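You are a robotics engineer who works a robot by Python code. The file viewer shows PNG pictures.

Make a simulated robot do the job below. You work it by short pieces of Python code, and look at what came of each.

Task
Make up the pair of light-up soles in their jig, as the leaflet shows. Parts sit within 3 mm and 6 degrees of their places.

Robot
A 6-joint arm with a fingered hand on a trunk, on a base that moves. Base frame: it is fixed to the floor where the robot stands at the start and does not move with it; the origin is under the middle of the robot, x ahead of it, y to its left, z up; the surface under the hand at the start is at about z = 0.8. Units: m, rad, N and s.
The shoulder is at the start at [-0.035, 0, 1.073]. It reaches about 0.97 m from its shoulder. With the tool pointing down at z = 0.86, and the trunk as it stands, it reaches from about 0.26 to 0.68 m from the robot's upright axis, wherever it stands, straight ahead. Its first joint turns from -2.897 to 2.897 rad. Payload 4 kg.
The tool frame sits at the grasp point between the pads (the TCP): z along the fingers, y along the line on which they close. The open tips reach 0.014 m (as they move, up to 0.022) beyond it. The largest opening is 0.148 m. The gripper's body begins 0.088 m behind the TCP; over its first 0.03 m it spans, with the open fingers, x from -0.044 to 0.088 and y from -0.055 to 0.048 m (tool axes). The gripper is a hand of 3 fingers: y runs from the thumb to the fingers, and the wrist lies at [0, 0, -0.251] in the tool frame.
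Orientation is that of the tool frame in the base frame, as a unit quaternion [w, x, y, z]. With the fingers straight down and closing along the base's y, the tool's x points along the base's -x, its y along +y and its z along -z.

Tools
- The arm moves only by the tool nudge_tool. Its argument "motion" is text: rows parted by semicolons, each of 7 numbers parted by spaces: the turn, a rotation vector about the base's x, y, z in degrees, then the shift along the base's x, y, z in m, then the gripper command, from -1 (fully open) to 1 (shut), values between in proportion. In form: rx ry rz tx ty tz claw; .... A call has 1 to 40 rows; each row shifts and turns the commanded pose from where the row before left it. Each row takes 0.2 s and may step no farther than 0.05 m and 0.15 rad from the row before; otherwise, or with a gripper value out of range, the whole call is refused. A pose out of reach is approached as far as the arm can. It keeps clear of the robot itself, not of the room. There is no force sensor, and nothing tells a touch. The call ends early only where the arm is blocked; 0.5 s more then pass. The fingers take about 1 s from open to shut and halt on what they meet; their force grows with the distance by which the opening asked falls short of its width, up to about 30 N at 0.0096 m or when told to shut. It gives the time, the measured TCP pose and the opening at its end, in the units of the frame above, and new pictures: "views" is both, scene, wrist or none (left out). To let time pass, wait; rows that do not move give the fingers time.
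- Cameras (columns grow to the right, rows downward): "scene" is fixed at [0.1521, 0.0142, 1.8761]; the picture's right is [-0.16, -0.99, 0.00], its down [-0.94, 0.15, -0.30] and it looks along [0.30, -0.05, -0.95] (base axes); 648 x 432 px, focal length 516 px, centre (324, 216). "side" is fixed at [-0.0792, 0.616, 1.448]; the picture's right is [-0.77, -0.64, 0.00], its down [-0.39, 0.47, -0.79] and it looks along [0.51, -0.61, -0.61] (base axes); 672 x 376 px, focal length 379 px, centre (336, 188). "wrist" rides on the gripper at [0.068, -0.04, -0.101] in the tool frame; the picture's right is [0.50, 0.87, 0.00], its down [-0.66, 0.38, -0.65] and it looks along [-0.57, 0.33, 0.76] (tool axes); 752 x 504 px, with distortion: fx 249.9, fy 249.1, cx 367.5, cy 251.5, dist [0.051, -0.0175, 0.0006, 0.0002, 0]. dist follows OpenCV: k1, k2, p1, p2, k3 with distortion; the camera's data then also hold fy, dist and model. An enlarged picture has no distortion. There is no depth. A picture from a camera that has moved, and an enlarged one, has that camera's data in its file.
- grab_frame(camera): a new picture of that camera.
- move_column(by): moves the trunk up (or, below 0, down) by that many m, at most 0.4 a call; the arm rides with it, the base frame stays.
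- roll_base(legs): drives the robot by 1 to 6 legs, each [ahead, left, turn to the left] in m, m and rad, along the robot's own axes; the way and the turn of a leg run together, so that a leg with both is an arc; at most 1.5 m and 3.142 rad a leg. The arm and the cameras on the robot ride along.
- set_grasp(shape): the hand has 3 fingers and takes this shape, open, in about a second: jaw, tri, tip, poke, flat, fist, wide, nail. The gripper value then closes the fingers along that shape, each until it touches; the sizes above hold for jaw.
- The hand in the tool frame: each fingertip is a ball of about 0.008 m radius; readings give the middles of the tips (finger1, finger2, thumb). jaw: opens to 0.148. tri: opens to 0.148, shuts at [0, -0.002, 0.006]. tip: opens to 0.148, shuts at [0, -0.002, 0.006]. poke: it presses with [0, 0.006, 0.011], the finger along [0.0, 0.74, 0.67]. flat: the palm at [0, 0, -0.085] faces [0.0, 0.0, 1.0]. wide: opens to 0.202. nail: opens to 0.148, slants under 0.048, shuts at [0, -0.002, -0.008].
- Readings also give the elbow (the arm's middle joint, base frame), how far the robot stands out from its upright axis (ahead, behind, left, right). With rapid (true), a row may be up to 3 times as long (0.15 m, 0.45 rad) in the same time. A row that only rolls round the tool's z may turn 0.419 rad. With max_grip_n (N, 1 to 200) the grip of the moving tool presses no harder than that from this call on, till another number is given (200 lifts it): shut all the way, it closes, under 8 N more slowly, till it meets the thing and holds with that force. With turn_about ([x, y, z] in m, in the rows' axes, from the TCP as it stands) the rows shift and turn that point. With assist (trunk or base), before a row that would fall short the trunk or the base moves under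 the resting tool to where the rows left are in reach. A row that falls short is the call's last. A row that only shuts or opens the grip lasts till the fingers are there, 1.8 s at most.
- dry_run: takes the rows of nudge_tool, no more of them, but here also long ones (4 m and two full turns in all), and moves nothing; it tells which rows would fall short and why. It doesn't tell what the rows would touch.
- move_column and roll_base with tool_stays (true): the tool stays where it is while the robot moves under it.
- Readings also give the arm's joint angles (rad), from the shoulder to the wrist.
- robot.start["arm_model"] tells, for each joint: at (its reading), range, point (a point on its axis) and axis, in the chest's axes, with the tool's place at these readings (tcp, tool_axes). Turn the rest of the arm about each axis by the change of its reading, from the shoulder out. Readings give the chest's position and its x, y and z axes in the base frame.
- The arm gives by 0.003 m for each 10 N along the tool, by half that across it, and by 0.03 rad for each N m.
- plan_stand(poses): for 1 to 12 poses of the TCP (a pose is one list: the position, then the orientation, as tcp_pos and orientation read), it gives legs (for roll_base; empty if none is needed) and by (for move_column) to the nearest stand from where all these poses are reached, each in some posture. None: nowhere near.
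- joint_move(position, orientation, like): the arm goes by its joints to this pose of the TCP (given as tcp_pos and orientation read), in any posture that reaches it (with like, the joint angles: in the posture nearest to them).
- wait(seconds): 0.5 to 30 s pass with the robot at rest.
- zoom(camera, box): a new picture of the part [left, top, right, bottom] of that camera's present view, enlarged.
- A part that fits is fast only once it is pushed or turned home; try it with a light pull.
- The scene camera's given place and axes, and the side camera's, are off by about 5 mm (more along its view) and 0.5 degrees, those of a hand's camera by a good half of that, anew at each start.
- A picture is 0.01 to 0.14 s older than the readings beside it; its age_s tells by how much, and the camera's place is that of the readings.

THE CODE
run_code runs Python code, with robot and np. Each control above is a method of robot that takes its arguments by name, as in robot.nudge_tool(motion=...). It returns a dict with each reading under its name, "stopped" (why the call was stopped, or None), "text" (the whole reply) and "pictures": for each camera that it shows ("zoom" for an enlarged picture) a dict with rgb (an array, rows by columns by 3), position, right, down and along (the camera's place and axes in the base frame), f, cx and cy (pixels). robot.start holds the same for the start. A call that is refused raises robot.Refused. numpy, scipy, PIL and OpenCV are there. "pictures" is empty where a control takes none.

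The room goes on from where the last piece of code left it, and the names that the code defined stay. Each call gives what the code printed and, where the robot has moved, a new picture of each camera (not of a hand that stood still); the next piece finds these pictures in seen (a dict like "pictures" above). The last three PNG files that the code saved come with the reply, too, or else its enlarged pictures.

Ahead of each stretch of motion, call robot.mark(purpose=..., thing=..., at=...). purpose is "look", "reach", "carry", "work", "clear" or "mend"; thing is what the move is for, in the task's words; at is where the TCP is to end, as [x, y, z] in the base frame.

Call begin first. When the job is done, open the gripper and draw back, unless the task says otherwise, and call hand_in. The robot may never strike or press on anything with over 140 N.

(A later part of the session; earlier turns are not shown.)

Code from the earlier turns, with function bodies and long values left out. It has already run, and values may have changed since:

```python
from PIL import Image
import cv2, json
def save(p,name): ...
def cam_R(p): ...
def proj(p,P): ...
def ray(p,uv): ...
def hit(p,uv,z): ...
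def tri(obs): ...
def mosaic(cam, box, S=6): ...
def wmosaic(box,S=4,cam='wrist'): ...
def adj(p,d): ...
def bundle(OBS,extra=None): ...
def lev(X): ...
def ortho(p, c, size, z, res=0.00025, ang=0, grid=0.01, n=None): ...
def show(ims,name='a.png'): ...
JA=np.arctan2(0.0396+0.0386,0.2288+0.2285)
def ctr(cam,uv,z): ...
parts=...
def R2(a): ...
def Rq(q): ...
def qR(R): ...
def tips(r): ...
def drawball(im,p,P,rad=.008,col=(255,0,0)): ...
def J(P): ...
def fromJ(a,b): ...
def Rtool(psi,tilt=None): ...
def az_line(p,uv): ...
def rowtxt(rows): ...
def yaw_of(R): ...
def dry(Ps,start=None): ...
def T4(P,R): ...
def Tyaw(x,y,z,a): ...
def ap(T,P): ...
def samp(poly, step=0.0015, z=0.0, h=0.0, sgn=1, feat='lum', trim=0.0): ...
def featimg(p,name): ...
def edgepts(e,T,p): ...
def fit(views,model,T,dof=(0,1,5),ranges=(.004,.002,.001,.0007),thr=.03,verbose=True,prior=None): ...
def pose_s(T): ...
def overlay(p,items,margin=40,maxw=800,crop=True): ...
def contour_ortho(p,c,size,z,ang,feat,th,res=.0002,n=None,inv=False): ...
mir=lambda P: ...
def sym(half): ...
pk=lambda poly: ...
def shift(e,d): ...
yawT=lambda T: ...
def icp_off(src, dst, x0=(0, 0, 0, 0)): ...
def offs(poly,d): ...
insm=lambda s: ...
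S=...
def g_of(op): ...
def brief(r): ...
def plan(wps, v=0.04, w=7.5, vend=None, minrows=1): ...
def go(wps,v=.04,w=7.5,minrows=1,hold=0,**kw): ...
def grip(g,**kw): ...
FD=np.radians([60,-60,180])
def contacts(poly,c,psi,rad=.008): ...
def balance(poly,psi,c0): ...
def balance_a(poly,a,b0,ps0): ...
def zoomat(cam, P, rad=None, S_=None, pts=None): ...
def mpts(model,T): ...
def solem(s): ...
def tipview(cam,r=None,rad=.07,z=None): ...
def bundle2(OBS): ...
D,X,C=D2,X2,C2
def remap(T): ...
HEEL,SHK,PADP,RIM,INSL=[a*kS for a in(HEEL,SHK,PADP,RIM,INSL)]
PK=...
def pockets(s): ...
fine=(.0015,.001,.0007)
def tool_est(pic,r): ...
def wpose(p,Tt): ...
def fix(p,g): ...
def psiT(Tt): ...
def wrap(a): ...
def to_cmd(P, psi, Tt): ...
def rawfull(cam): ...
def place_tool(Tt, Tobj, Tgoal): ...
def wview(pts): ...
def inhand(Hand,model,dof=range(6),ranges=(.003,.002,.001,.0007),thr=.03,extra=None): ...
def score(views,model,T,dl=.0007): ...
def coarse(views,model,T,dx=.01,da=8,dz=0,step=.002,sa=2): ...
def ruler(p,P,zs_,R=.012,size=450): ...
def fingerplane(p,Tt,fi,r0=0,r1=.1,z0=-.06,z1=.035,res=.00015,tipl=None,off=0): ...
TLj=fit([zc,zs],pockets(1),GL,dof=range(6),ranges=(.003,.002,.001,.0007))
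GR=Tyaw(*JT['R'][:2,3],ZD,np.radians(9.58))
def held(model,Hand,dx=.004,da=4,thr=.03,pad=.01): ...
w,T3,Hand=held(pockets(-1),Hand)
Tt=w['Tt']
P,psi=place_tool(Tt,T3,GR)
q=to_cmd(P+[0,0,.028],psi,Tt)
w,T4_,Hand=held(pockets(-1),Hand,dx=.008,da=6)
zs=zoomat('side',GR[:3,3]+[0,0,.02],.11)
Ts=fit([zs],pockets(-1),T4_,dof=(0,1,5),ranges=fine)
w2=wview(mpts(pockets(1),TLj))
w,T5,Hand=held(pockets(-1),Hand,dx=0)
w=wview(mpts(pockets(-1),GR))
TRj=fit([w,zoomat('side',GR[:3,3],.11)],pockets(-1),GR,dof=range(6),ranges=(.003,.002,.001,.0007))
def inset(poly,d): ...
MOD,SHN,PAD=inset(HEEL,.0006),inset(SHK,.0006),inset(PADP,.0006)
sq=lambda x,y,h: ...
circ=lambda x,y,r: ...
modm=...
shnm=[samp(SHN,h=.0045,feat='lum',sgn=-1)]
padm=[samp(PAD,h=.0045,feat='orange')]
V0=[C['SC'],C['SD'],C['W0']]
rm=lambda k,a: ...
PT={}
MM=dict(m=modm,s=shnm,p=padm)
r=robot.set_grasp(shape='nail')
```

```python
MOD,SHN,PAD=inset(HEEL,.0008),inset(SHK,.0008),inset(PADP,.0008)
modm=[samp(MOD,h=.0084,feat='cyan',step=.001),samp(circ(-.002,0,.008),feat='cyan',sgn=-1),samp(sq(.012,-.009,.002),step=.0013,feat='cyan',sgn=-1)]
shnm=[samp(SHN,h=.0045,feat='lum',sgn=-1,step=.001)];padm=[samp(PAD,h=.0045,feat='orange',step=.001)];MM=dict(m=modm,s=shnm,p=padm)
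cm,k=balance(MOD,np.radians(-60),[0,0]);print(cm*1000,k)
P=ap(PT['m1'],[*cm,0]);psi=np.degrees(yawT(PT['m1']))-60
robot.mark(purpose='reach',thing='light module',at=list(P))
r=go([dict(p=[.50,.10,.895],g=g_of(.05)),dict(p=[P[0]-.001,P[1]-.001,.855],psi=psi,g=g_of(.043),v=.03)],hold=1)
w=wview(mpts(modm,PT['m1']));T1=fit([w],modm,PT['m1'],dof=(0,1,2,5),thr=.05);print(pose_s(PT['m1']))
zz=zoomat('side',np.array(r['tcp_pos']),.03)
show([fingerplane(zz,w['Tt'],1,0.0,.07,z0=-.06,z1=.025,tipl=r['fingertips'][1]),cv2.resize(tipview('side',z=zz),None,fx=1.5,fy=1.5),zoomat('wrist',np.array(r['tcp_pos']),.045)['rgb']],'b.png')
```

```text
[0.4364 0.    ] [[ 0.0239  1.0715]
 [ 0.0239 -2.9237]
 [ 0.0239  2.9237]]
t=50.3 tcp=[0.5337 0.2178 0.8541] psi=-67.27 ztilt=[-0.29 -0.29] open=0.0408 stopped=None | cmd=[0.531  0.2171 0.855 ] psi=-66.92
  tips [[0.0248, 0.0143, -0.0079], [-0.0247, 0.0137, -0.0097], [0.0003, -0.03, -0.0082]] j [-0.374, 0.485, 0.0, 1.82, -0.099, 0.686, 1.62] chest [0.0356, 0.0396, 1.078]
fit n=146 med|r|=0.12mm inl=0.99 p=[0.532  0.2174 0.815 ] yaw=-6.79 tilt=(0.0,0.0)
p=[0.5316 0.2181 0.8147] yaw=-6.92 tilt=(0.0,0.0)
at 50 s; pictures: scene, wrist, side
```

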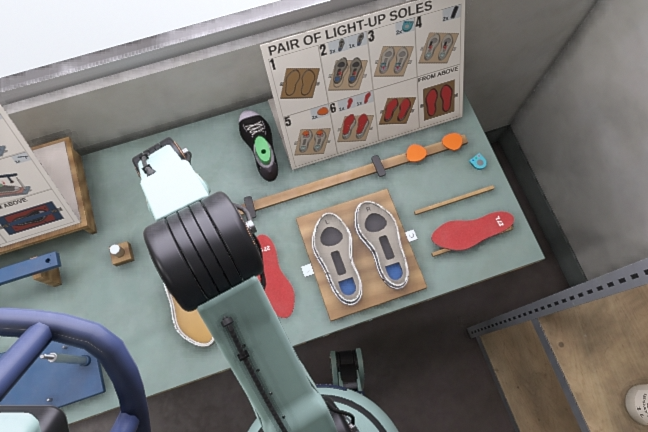

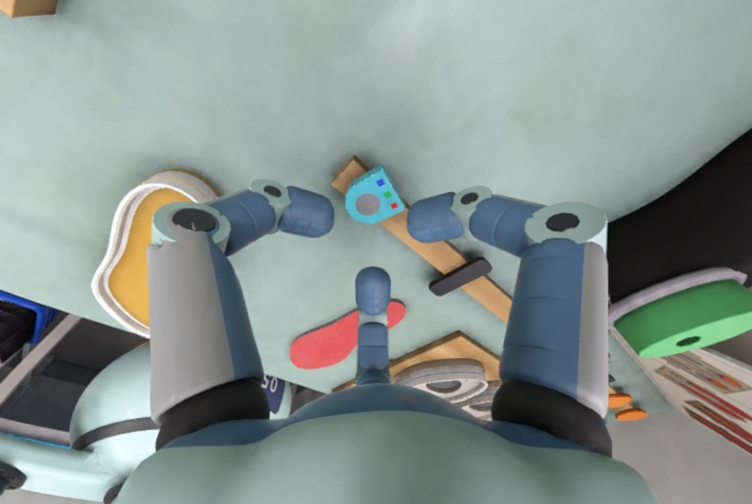

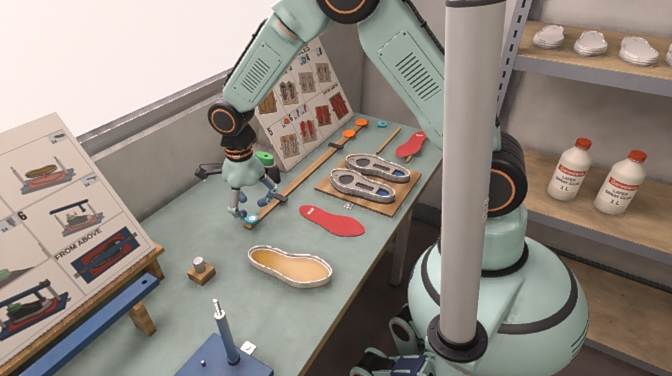

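View /workdir/runs/start0/b.png

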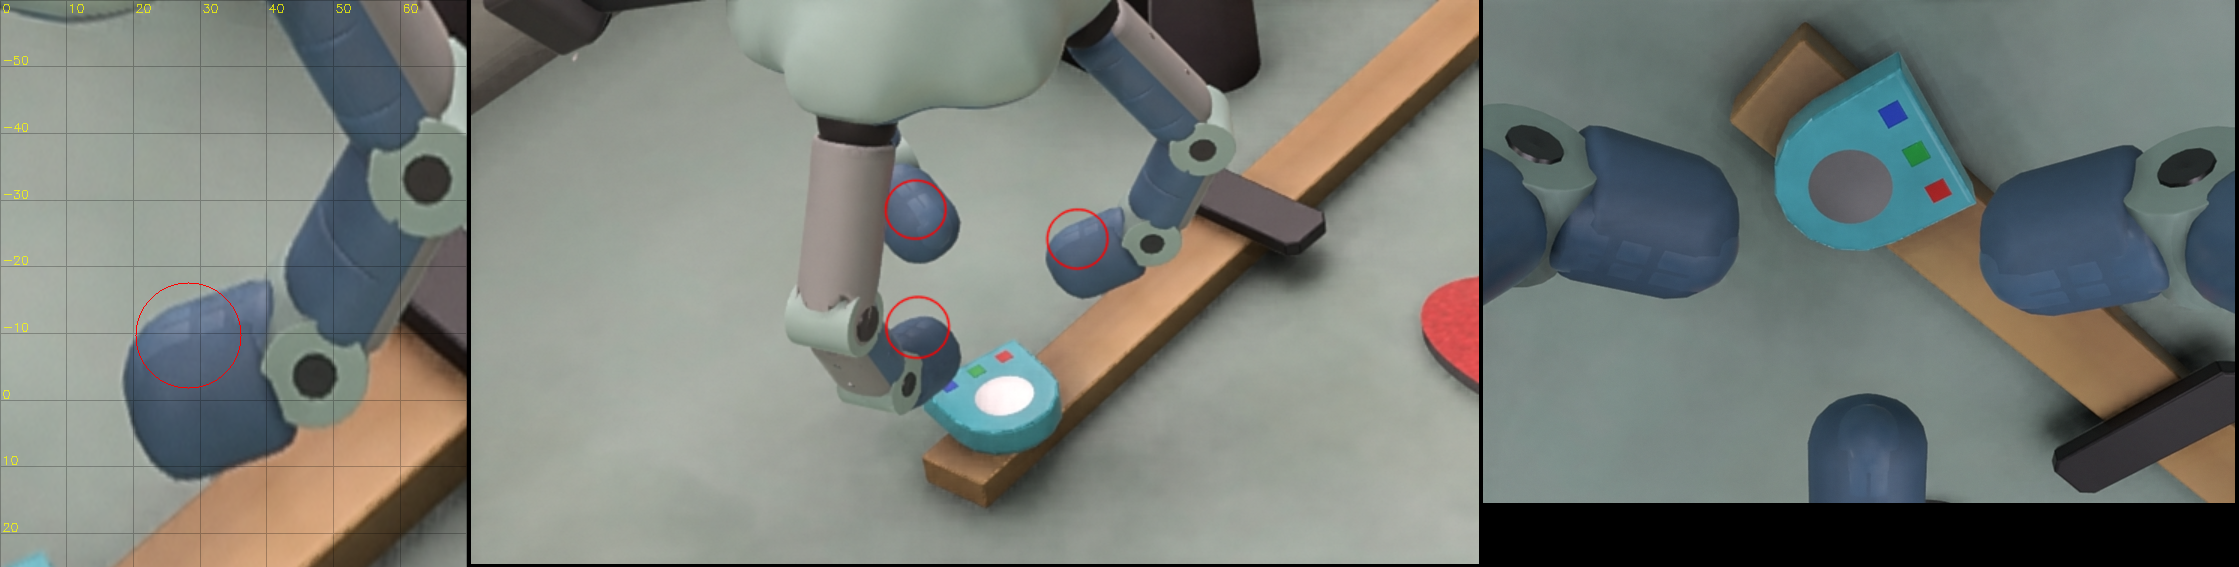

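```python
P=ap(T1,[*cm,0]);P[2]=T1[2,3]-.0084+.0065;q=to_cmd(P,np.degrees(yawT(T1))-60,w['Tt']);q['g']=g_of(.047);print(P,q)
r=go([dict(p=q['p']+[0,0,.018],psi=q['psi'],g=q['g'],v=.012),dict(q,v=.006)],hold=1)
def rel(w,T):
    H=np.linalg.inv(w['Tt'])@T;print('  in tool mm',np.round(H[:3,3]*1000,2),'| tool',np.round(w['Tt'][:3,3],4),'psi %.2f'%psiT(w['Tt']),'| meas-cmd',np.round((w['Tt'][:3,3]-S['p'])*1000,1));return H
w=zoomat('wrist',T1[:3,3],.035);T2=fit([w],modm,T1,dof=(0,1,2,5),thr=.05);Hand=rel(w,T2)
show([overlay(w,[(modm,T2,(255,0,0))],crop=False),cv2.resize(zoomat('side',T1[:3,3],.03)['rgb'][60:320,170:500],None,fx=2,fy=2,interpolation=cv2.INTER_CUBIC)],'c.png')
```

```text
[0.5324 0.2174 0.8131] {'p': array([0.5301, 0.2173, 0.8141]), 'psi': np.float64(-66.50317287692184), 'g': 0.3648648648648648}
t=52.0 tcp=[0.5299 0.2182 0.8134] psi=-66.68 ztilt=[-0.2  -0.16] open=0.0482 stopped=None | cmd=[0.5301 0.2173 0.8141] psi=-66.50
  tips [[0.0274, 0.0151, -0.0078], [-0.0266, 0.0157, -0.0076], [-0.0005, -0.0314, -0.0086]] j [-0.37, 0.562, 0.0, 1.827, -0.11, 0.602, 1.621] chest [0.0357, 0.0396, 1.078]
fit n=137 med|r|=0.09mm inl=0.89 p=[0.5307 0.2177 0.8153] yaw=-6.77 tilt=(0.0,0.0)
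  in tool mm [-0.02 -0.19 -1.71] | tool [0.5308 0.2176 0.8136] psi -66.69 | meas-cmd [ 0.7  0.3 -0.5]
at 52 s; pictures: scene, wrist, side, c.png
```

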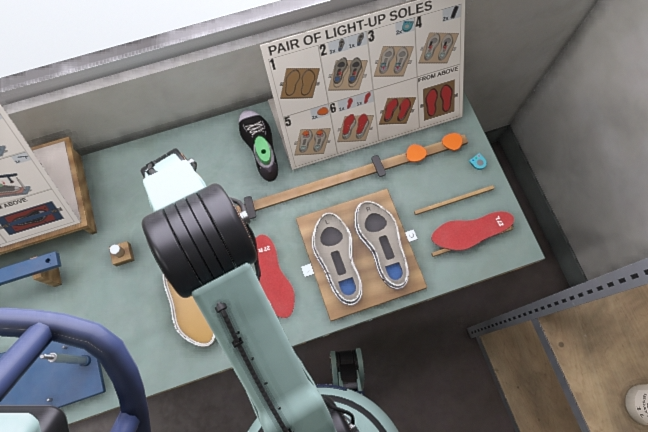

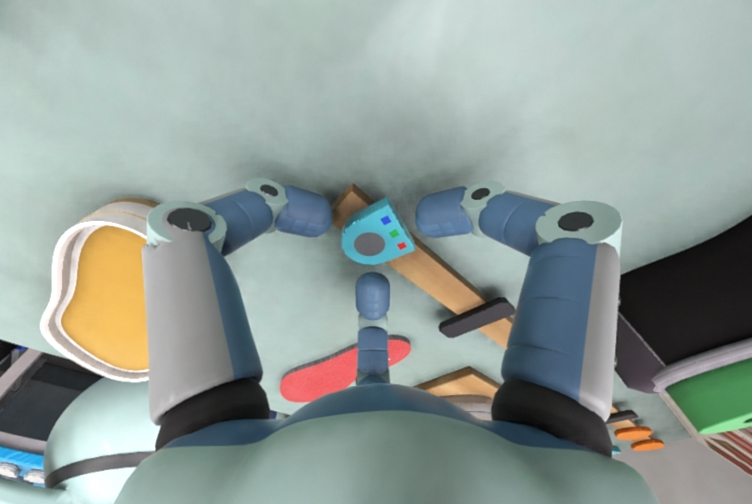

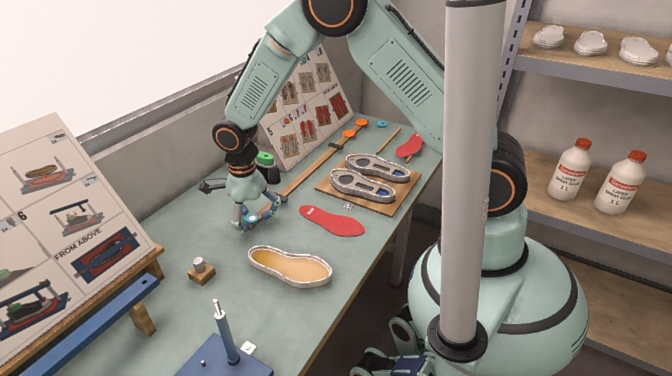

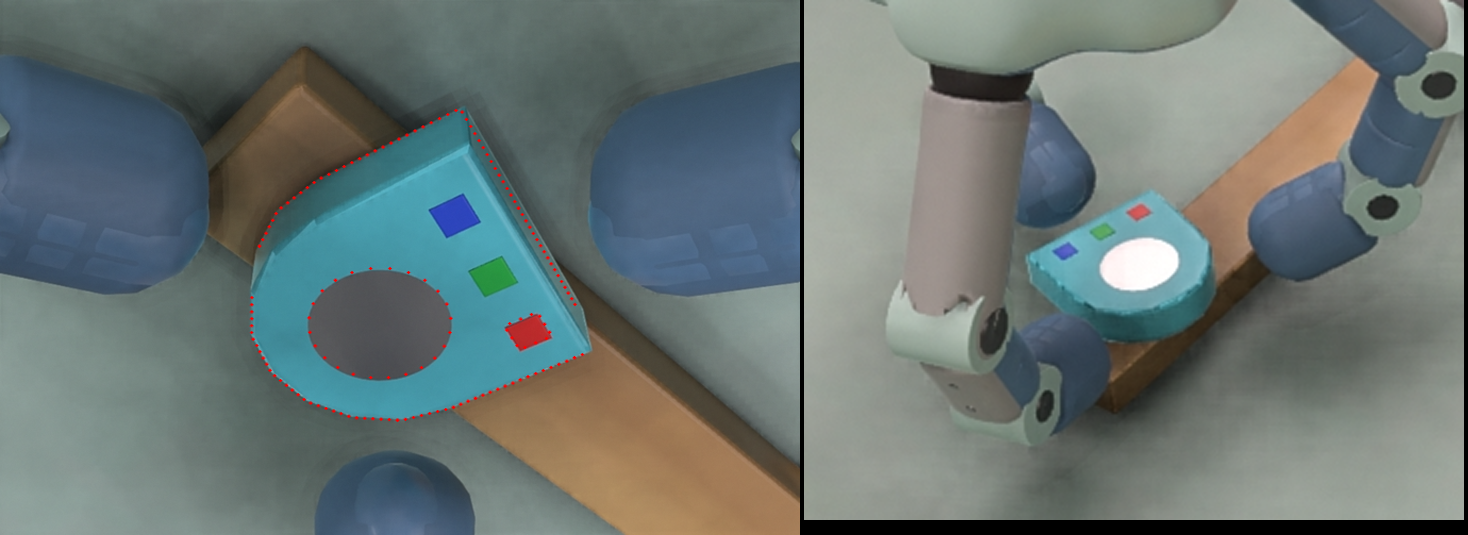

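```python
r=go([dict(d=[0,0,-.001])])
r=grip(1,max_grip_n=5)
w,T3,Hand=held(modm,Hand,dx=.002,da=2,thr=.05,pad=.02);rel(w,T3);i1=overlay(w,[(modm,T3,(255,0,0))],crop=False)
robot.mark(purpose='carry',thing='light module',at=[.335,-.069,.836])
r=go([dict(d=[0,0,.024])],v=.008)
w,T3,Hand=held(modm,Hand,dx=.002,da=2,thr=.05,pad=.02);rel(w,T3)
show([i1,overlay(w,[(modm,T3,(255,0,0))],crop=False),cv2.resize(zoomat('side',T3[:3,3],.03)['rgb'][60:320,170:500],None,fx=2,fy=2,interpolation=cv2.INTER_CUBIC)],'c.png')
```

```text
t=52.4 tcp=[0.5312 0.2197 0.8126] psi=-66.68 ztilt=[-0.2  -0.16] open=0.0482 stopped=None | cmd=[0.5301 0.2173 0.8131] psi=-66.50
  tips [[0.0274, 0.0151, -0.0078], [-0.0266, 0.0157, -0.0076], [-0.0005, -0.0314, -0.0086]] j [-0.37, 0.564, 0.0, 1.827, -0.11, 0.6, 1.621] chest [0.0357, 0.0397, 1.078]
t=53.7 tcp=[0.5312 0.2197 0.8127] psi=-66.68 ztilt=[-0.2  -0.16] open=0.0301 stopped=None | cmd=[0.5301 0.2173 0.8131] psi=-66.50
  tips [[0.0192, 0.0105, -0.0079], [-0.0193, 0.0107, -0.0094], [0.0, -0.0229, -0.0095]] j [-0.37, 0.564, 0.0, 1.827, -0.11, 0.6, 1.621] chest [0.0357, 0.0397, 1.078]
fit n=125 med|r|=0.09mm inl=0.90 p=[0.5301 0.2193 0.8155] yaw=-5.24 tilt=(-1.7,-0.0)
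  moved in hand mm [-1.4  0.1  1.1] deg [ 0.3 -1.6  1.6]
  in tool mm [-1.15 -1.   -2.78] | tool [0.5316 0.2188 0.8127] psi -66.70 | meas-cmd [ 1.5  1.6 -0.4]
t=55.2 tcp=[0.5306 0.2178 0.8363] psi=-66.68 ztilt=[-0.09 -0.14] open=0.0292 stopped=None | cmd=[0.5301 0.2173 0.8371] psi=-66.50
  tips [[0.0193, 0.0097, -0.009], [-0.0193, 0.0107, -0.0094], [0.0, -0.0229, -0.0095]] j [-0.374, 0.515, 0.0, 1.829, -0.105, 0.646, 1.616] chest [0.0356, 0.0396, 1.078]
fit n=122 med|r|=0.11mm inl=0.97 p=[0.5304 0.2191 0.84  ] yaw=-7.16 tilt=(-1.2,-1.9)
  moved in hand mm [1.  0.8 1.1] deg [ 1.8  0.7 -2. ]
  in tool mm [ 0.06 -1.28 -3.88] | tool [0.5308 0.2178 0.8362] psi -66.68 | meas-cmd [ 0.8  0.6 -1. ]
at 55 s; pictures: scene, wrist, side
```

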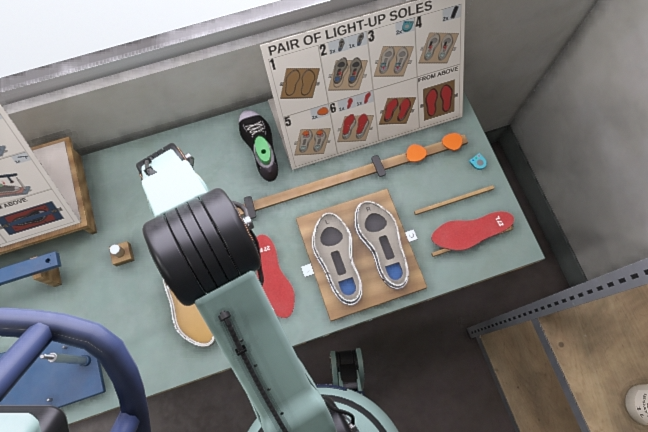

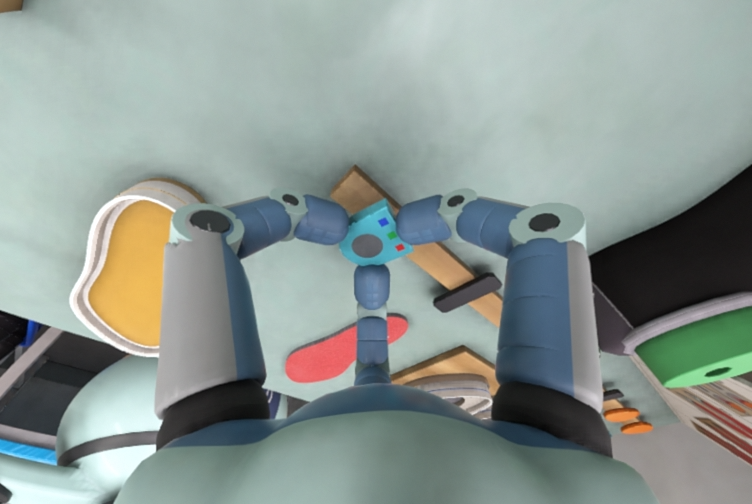

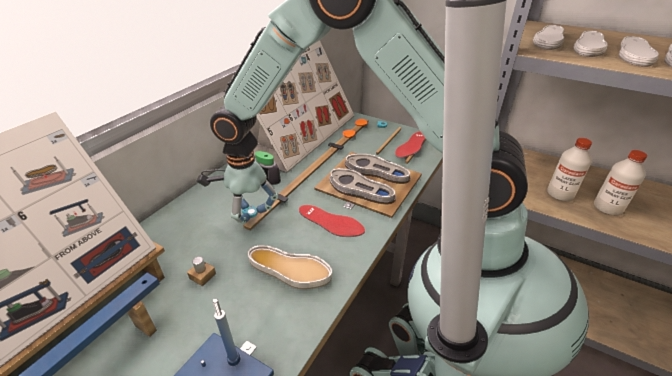

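View /workdir/runs/start0/c.png

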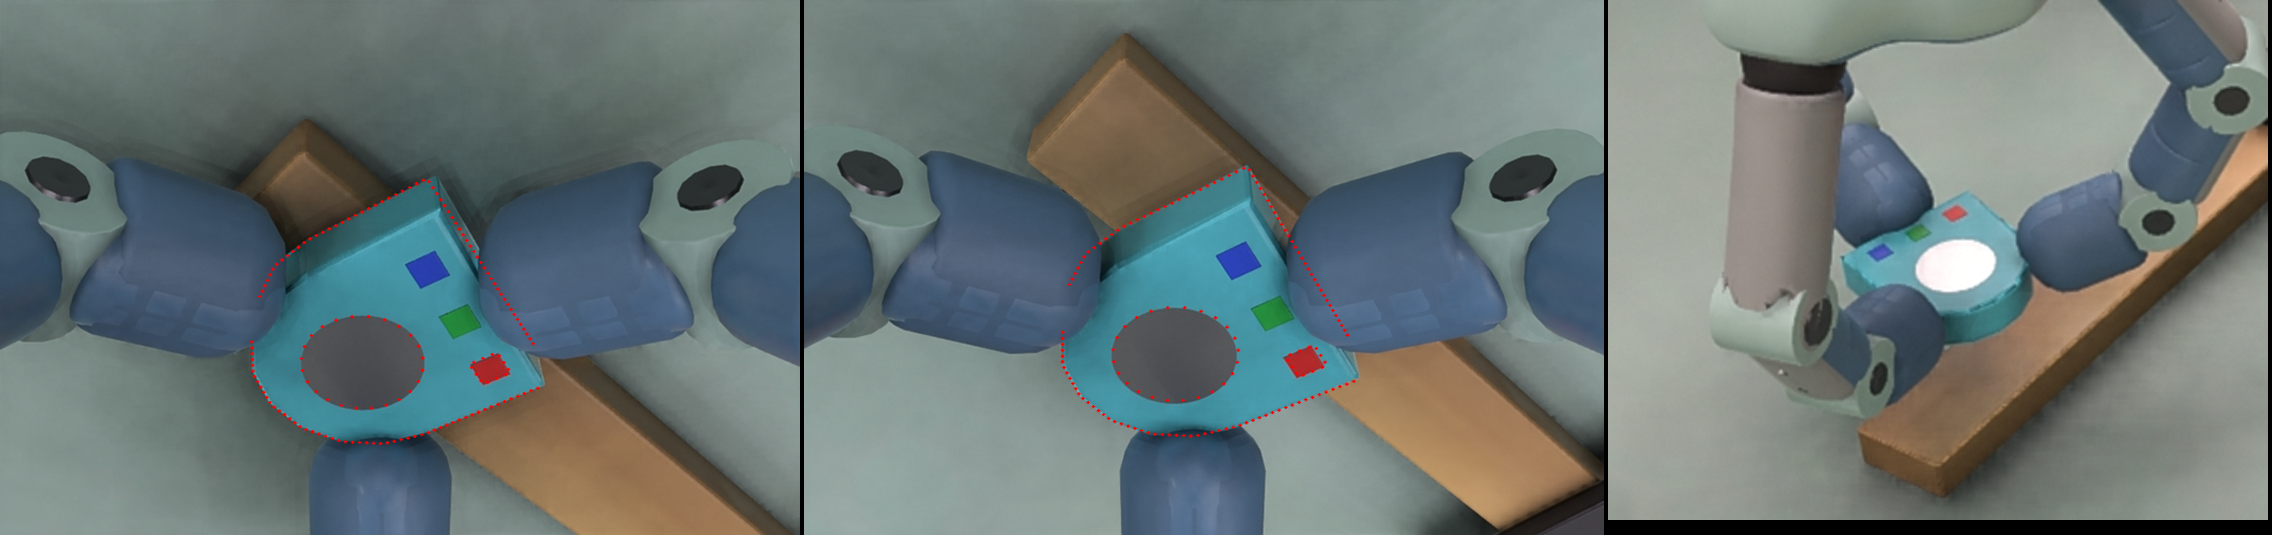

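```python
_fi=featimg
def featimg(p,name):
    key='_f'+name
    if key not in p and name in('green','bled'):
        im=p['rgb'].astype(np.float32);r,g,b=im[...,0],im[...,1],im[...,2];s=r+g+b+30
        p[key]=cv2.GaussianBlur((g-b)/s*3 if name=='green' else (b-g)/s*3,(0,0),1.0)
    return p[key] if key in p else _fi(p,name)
def mkmod(a=.0119,sp=.0091,h=.002,da=-.002,rd=.008):
    return [samp(MOD,z=-.0004,h=.0076,feat='cyan',step=.001),samp(circ(da,0,rd),feat='cyan',sgn=-1,step=.001),samp(sq(a,-sp,h),step=.001,feat='red'),samp(sq(a,0,h),step=.001,feat='green'),samp(sq(a,sp,h),step=.001,feat='bled')]
modm=mkmod()
w=zoomat('wrist',T3[:3,3],.02)
T3=fit([w],modm,T3,dof=range(6),ranges=(.001,.0007,.0005),thr=.05);rel(w,T3)
for V,T in(([w],T3),([C['SC']],PT['m1']),([C['SC']],PT['m2']),([C['W1']],PT['m1'])):
    out=[]
    for e in modm:
        Te=fit(V,[e],T,dof=(0,1),ranges=(.001,.0007),thr=.05,verbose=False);out.append(np.round((np.linalg.inv(T)@Te)[:2,3]*1000,2).tolist())
    print(out)
show([overlay(w,[(modm,T3,(255,0,0))],crop=False,maxw=1100),ortho(w,T3[:2,3],(.04,.04),T3[2,3],ang=yawT(T3),res=.00005,grid=.005,n=T3[:3,2])],'d.png')
```

```text
fit n=174 med|r|=0.08mm inl=0.94 p=[0.5303 0.2193 0.8404] yaw=-6.41 tilt=(-1.0,-0.7)
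  in tool mm [ 0.07 -1.51 -4.21] | tool [0.5308 0.2178 0.8362] psi -66.68 | meas-cmd [ 0.8  0.6 -1. ]
[[0.24, 0.06], [-0.09, -0.08], [-0.11, 0.14], [-0.03, 0.04], [0.04, -0.1]]
[[0.24, 0.23], [-0.31, -0.04], [-0.19, -0.0], [-0.19, -0.04], [-0.26, -0.17]]
[[0.28, 0.39], [-0.35, 0.14], [-0.16, 0.3], [-0.21, 0.26], [-0.25, 0.21]]
[[-1.15, 0.11], [-0.1, -0.09], [-0.16, 0.06], [-0.19, -0.04], [-0.25, -0.11]]
at 55 s; pictures: d.png
```

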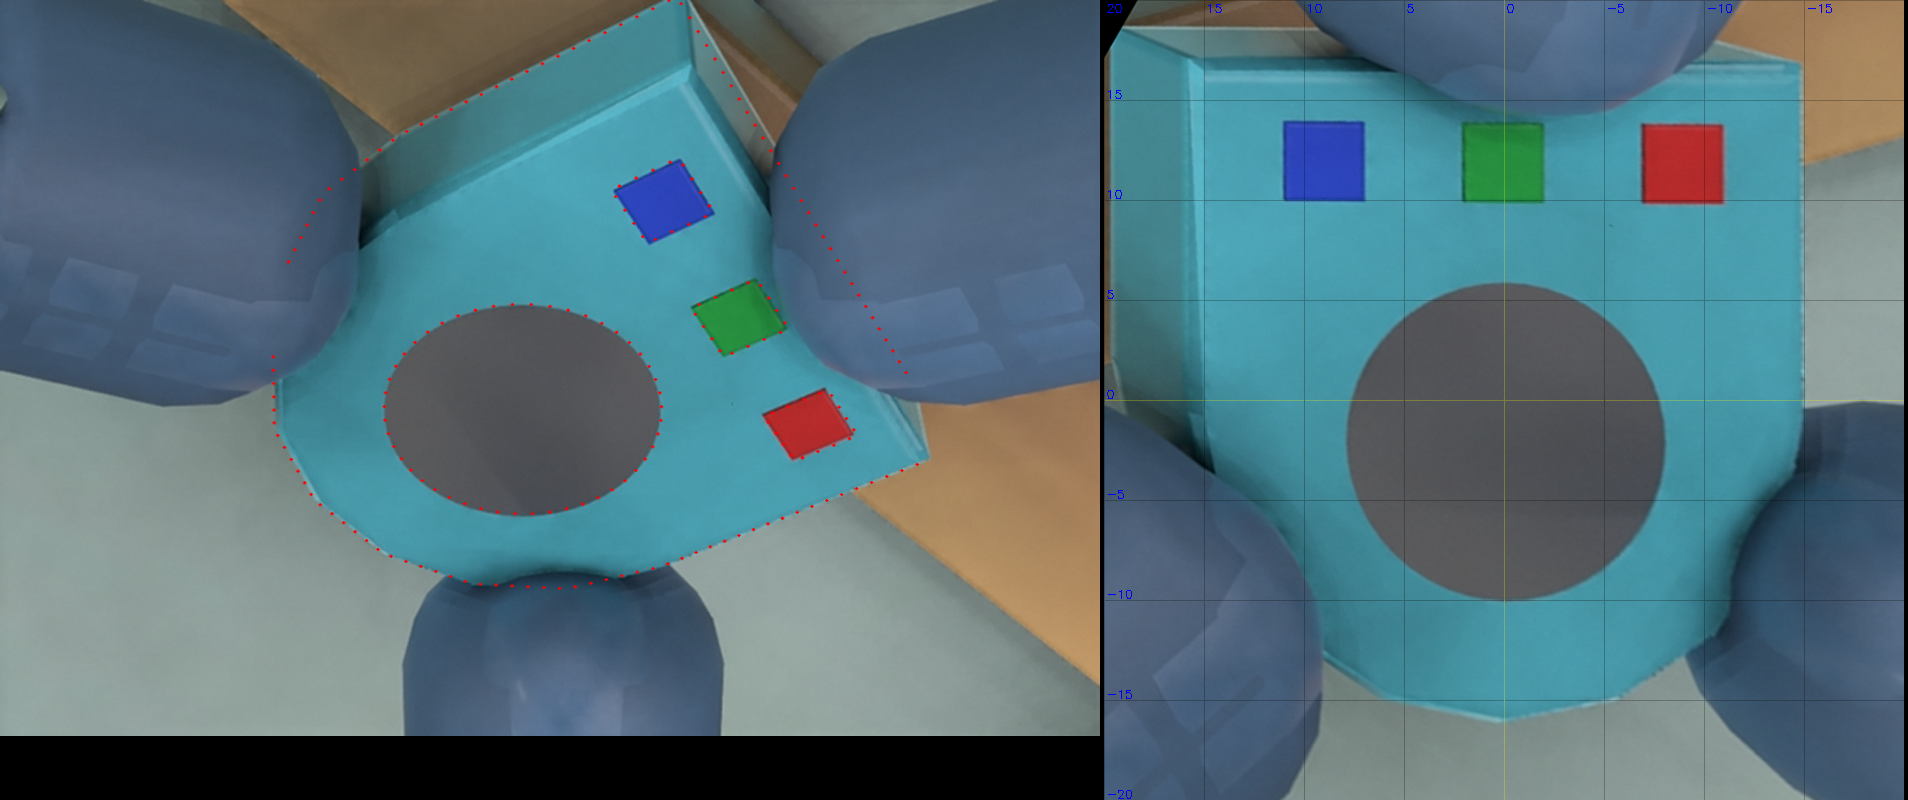

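View /workdir/runs/start0/d.png

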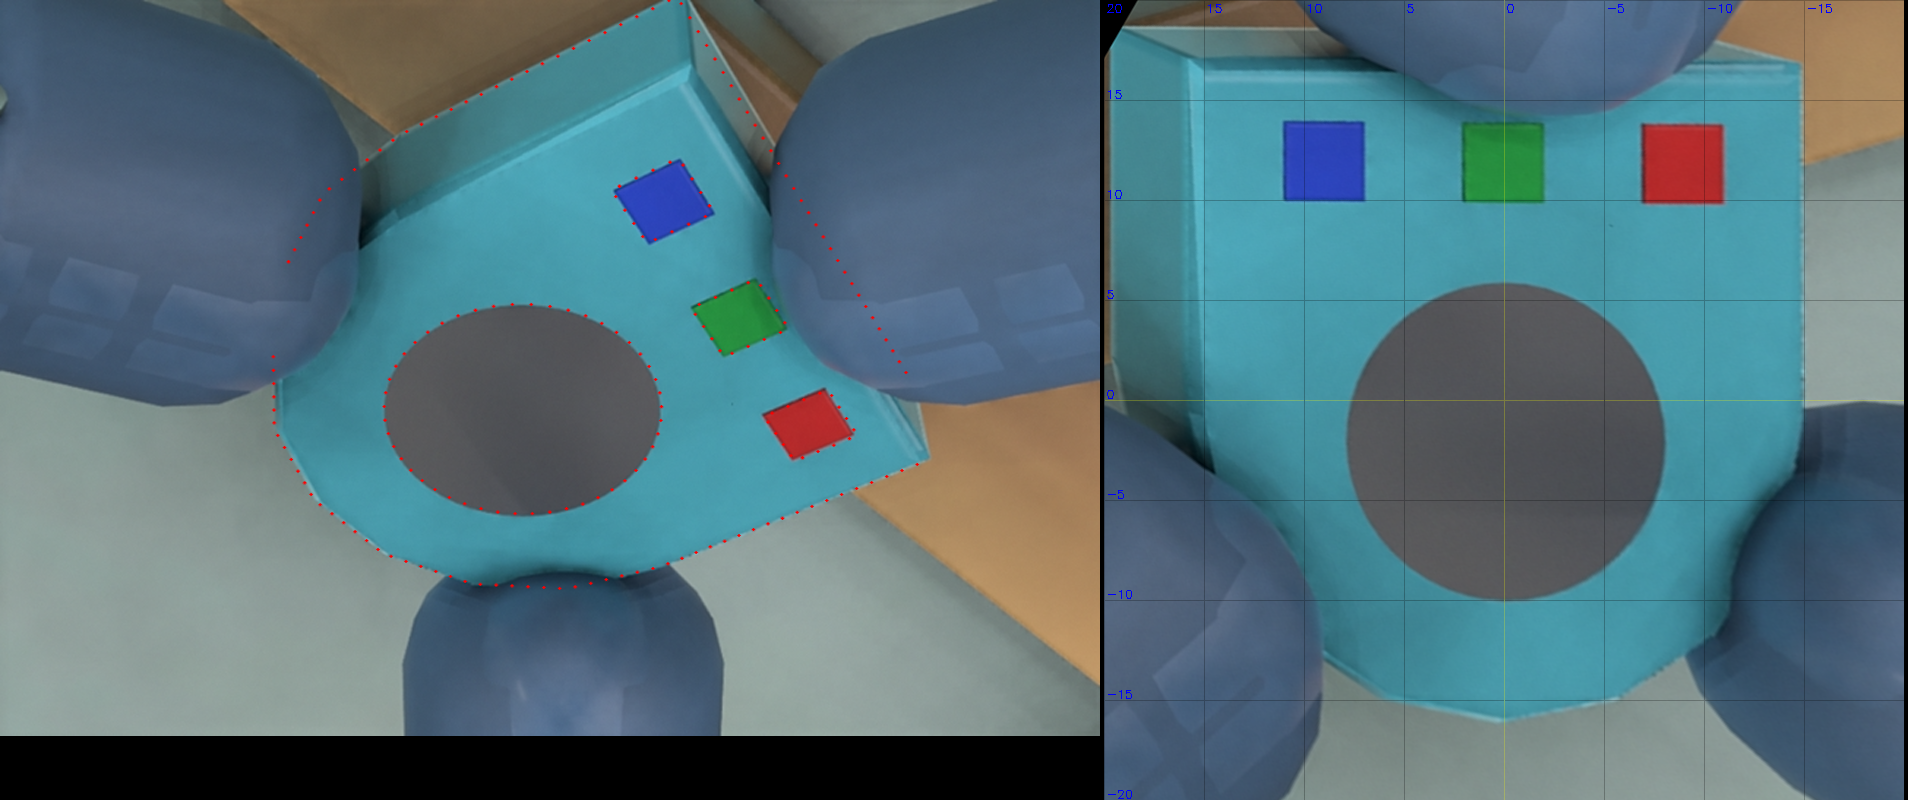

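```python
modm=mkmod(a=.0116,sp=.009,da=-.0024);MM['m']=modm
T3=fit([w],modm,T3,dof=range(6),ranges=(.001,.0007,.0005),thr=.05);Hand=rel(w,T3)
def flat(T): return Tyaw(*T[:3,3],yawT(T))
SOLE={1:flat(TLj),-1:flat(TRj)}
def goal(kind,s,Ts=None):
    Ts=SOLE[s] if Ts is None else Ts
    return Ts@Tyaw(*(PK[kind](s) if kind in PK else(0,0)),0,0)
def solemodel(s): return pockets(s)+[samp(RIM if s>0 else mir(RIM),z=.0075,sgn=0,feat='white',step=.002)]
G=goal('m',1);Tt=w['Tt'];P,psi=place_tool(Tt,T3,G);P[2]=.848;q=to_cmd(P,psi,Tt);print(P,psi)
robot.mark(purpose='carry',thing='light module',at=[P[0],P[1],.834])
r=go([dict(p=[.48,.15,.872]),dict(p=q['p']+[.015,.025,.018],psi=q['psi']-1),dict(q,v=.018)],v=.035,hold=1)
def fingermask(p):
    im=cv2.GaussianBlur(p['rgb'],(0,0),1.5).astype(np.float32);r_,g_,b_=im[...,0],im[...,1],im[...,2];s=r_+g_+b_+1
    m=((b_-r_)/s>.06)&((b_-r_)/s<.27)&((g_-r_)/s<.13)&((g_-r_)/s>.01)&((b_-g_)/s>.03)
    return cv2.dilate(m.astype(np.uint8),np.ones((7,7)))>0
def measure(kind,s,Hand,model=None,rad=.03,dof=range(6)):
    model=model or MM[kind]
    Tt=rawfull('wrist')['Tt'];T0=Tt@Hand
    w=zoomat('wrist',T0[:3,3],rad);T=coarse([w],model,T0,dx=.002,da=2,step=.001);T=fit([w],model,T,dof=dof,ranges=(.001,.0007,.0005),thr=.05)
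    H=rel(w,T)
    sm=solemodel(s);w2=wview(mpts(sm,SOLE[s]));Ts=fit([w2],pockets(s),SOLE[s],dof=(0,1,2,5),ranges=(.003,.0015,.001,.0007))
    G=goal(kind,s,Ts);E=np.linalg.inv(G)@T
    print('  part in pocket frame mm',np.round(E[:3,3]*1000,2),'yaw %.2f'%np.degrees(yawT(E)),'tilt',np.round(np.degrees(E[:2,2]),1))
    show([overlay(w,[(model,T,(255,0,0)),(pockets(s),Ts,(0,255,0))],crop=False),overlay(w2,[(sm,Ts,(0,255,0))],crop=False)],'a.png')
    return w,T,H,G
w,T3,Hand,G=measure('m',1,Hand)
```

```text
fit n=174 med|r|=0.04mm inl=1.00 p=[0.5308 0.2195 0.8408] yaw=-6.56 tilt=(-0.7,-0.9)
  in tool mm [ 0.59 -1.53 -4.62] | tool [0.5308 0.2178 0.8362] psi -66.68 | meas-cmd [ 0.8  0.6 -1. ]
[ 0.3351 -0.0703  0.848 ] -50.479660820814246
t=58.6 tcp=[ 0.3354 -0.0697  0.8479] psi=-50.12 ztilt=[ 0.19 -0.18] open=0.0002 stopped=None | cmd=[ 0.3344 -0.0709  0.849 ] psi=-50.30
  tips [[0.0072, 0.0029, -0.0074], [-0.0063, 0.0029, -0.0071], [0.0, -0.0067, -0.0079]] j [0.396, 0.157, 0.0, 2.527, 0.211, 0.304, 0.284] chest [0.0356, 0.0397, 1.078]
fit n=46 med|r|=0.06mm inl=0.96 p=[ 0.337  -0.0653  0.8588] yaw=2.98 tilt=(-6.7,-27.1)
  in tool mm [  3.97  -2.41 -10.35] | tool [ 0.3355 -0.0698  0.8484] psi -50.15 | meas-cmd [ 1.2  1.2 -0.5]
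fit n=228 med|r|=0.08mm inl=0.99 p=[ 0.4007 -0.0567  0.8227] yaw=9.49 tilt=(0.0,0.0)
  part in pocket frame mm [ 1.46  1.95 36.05] yaw -6.51 tilt [-10.9 -24.6]
at 59 s; pictures: scene, wrist, side, a.png
```

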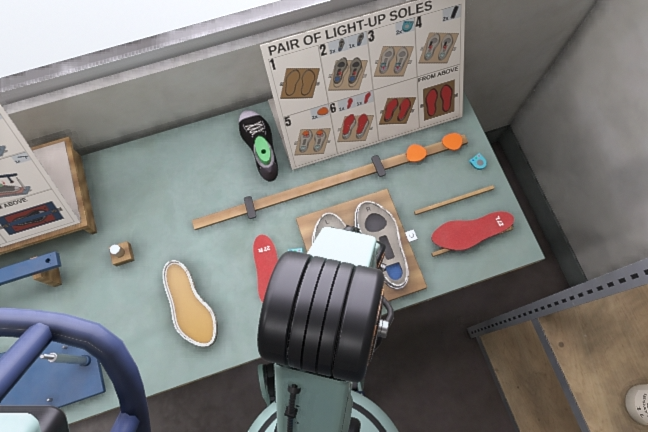

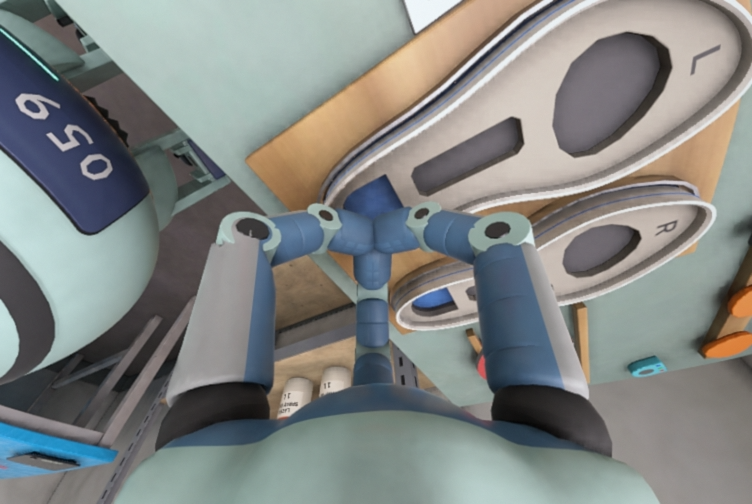

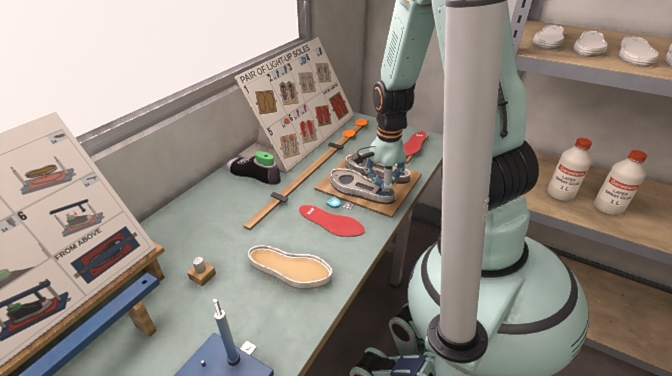

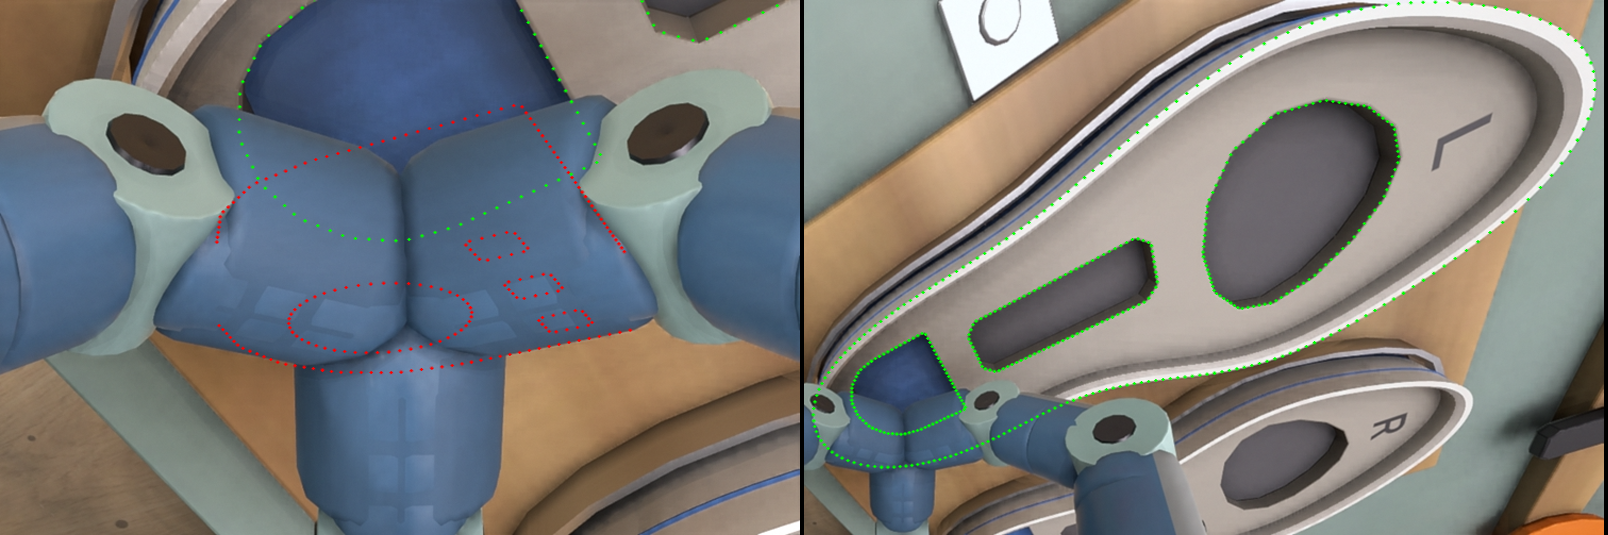

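```python
sf=rawfull('side');Pm=hit(sf,np.array([334,200.]),.805);print(Pm)
zs=zoomat('side',Pm,.03);zc=zoomat('scene',Pm,.03)
show([cv2.resize(zs['rgb'],None,fx=1.5,fy=1.5,interpolation=cv2.INTER_CUBIC),cv2.resize(zc['rgb'],None,fx=1.3,fy=1.3,interpolation=cv2.INTER_CUBIC)],'a.png')
```

```text
[0.4275 0.0247 0.805 ]
at 59 s; pictures: a.png
```

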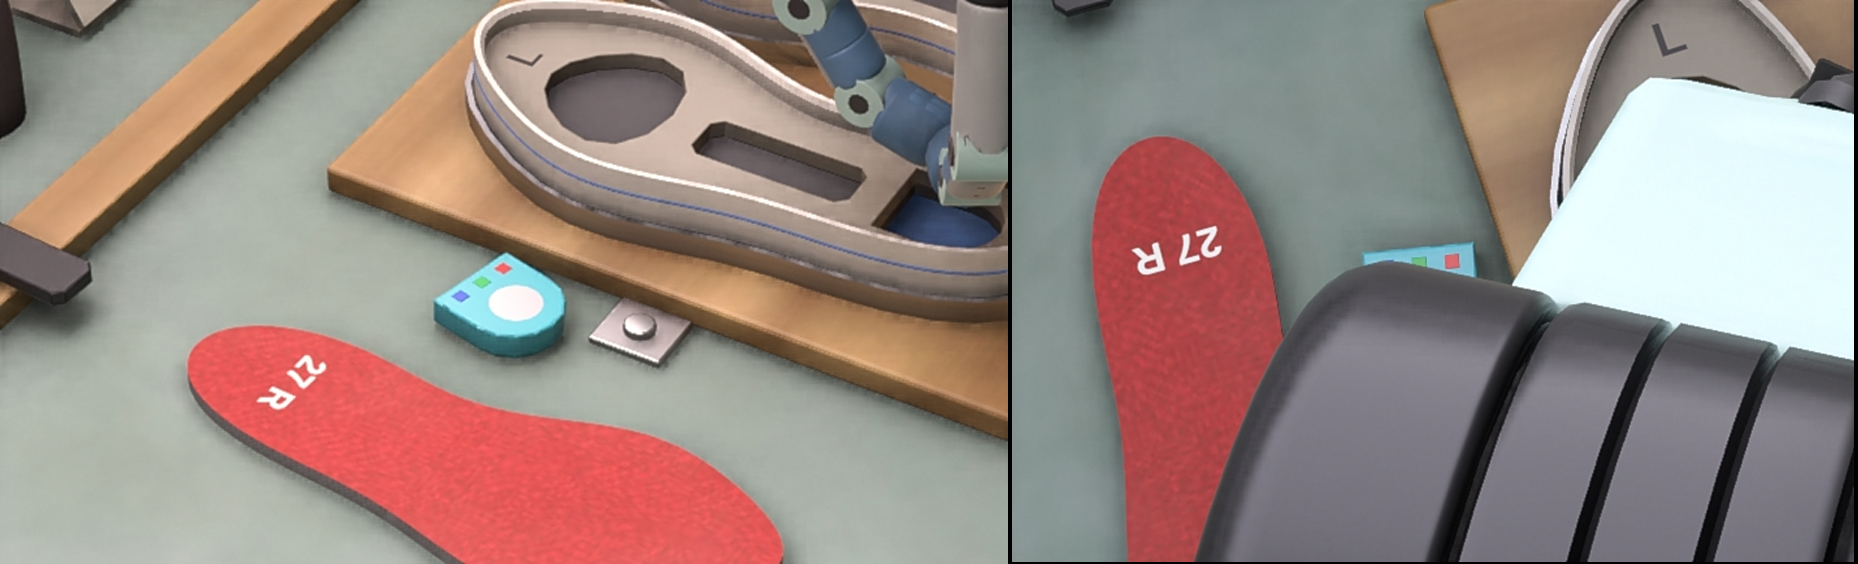

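```python
T0=Tyaw(.427,.026,.8038,np.radians(-4));T0=coarse([zs],modm,T0,dx=.006,da=6,step=.001);Tm=fit([zs,zc],modm,T0,dof=(0,1,5),ranges=(.001,.0007),thr=.05)
print('module in jig frame',J(Tm[:3,3])*1000,'board corner',J(X['jFL'])*1000,'screw',J(X['scrL'])*1000)
def footprint(im,c,size,res,ang,P,psi,r0,col=(255,255,0)):
    h,w_=im.shape[:2]
    def px(Q): q=(np.asarray(Q)-c)@R2(ang);return np.c_[w_/2-q[:,1]/res,h/2-q[:,0]/res].astype(np.int32)
    for a in np.radians(psi)+FD:
        Q=np.array([[r0-.008,-.005],[r0-.008,.005],[r0-.004,.009],[r0+.014,.009],[r0+.014,-.009],[r0-.004,-.009]])@R2(a).T+P[:2]
        cv2.polylines(im,[px(Q)],True,col,1,cv2.LINE_AA)
    return im
im=ortho(zs,Tm[:2,3],(.14,.14),.8,ang=JA,res=.0002)
footprint(im,Tm[:2,3],None,.0002,JA,Tm[:3,3]+[0,.002,0],-80,.03);footprint(im,Tm[:2,3],None,.0002,JA,Tm[:3,3]+[.03,.018,0],-66,.03,(0,255,0))
Image.fromarray(im).save('a.png')
```

```text
fit n=286 med|r|=0.23mm inl=0.79 p=[0.4218 0.0288 0.8038] yaw=-3.27 tilt=(0.0,0.0)
module in jig frame [ 37.1231 133.174 ] board corner [117.5051 107.5328] screw [  0.357  119.9467]
at 59 s; pictures: a.png
```

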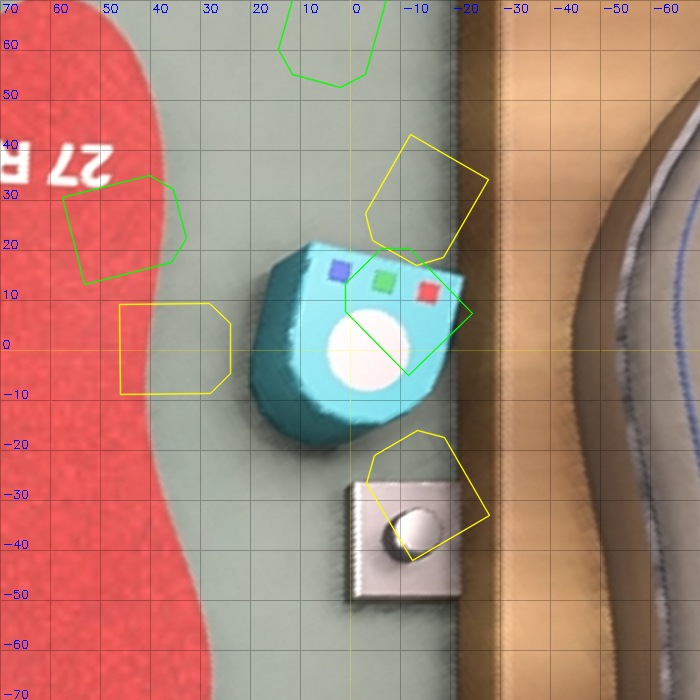

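```python
uA=np.r_[R2(JA)@[1,0],0];uB=np.r_[R2(JA)@[0,1],0]
P=Tm[:3,3]+.003*uB;psi=np.degrees(JA)-90
robot.mark(purpose='mend',thing='light module',at=[P[0],P[1],.803])
off=np.array([-.001,-.001,.0007])
r=go([dict(p=[.375,-.02,.858],psi=-66,g=g_of(.047)),dict(p=[P[0]-.003,P[1]-.003,.845]+off,psi=psi,v=.025),dict(p=[P[0],P[1],.826]+off,v=.012)],v=.03,hold=1)
w=zoomat('wrist',Tm[:3,3],.05);T1=fit([w],modm,Tm,dof=(0,1,2,5),thr=.05);rel(w,T1)
Image.fromarray(overlay(w,[(modm,T1,(255,0,0))],crop=False)).save('a.png')
```

```text
t=60.7 tcp=[0.4216 0.0332 0.8253] psi=-80.36 ztilt=[-0.35  0.09] open=0.0477 stopped=None | cmd=[0.4203 0.0308 0.8267] psi=-80.30
  tips [[0.0276, 0.0149, -0.0085], [-0.0272, 0.0153, -0.0083], [-0.0005, -0.032, -0.0082]] j [0.023, 0.305, 0.0, 2.321, 0.012, 0.351, 1.37] chest [0.0358, 0.0396, 1.078]
fit n=211 med|r|=0.06mm inl=1.00 p=[0.422  0.0315 0.8066] yaw=-3.64 tilt=(0.0,0.0)
  in tool mm [ 0.68  1.53 18.41] | tool [0.4212 0.0329 0.825 ] psi -80.35 | meas-cmd [ 0.9  2.1 -1.7]
at 61 s; pictures: scene, wrist, side, a.png
```

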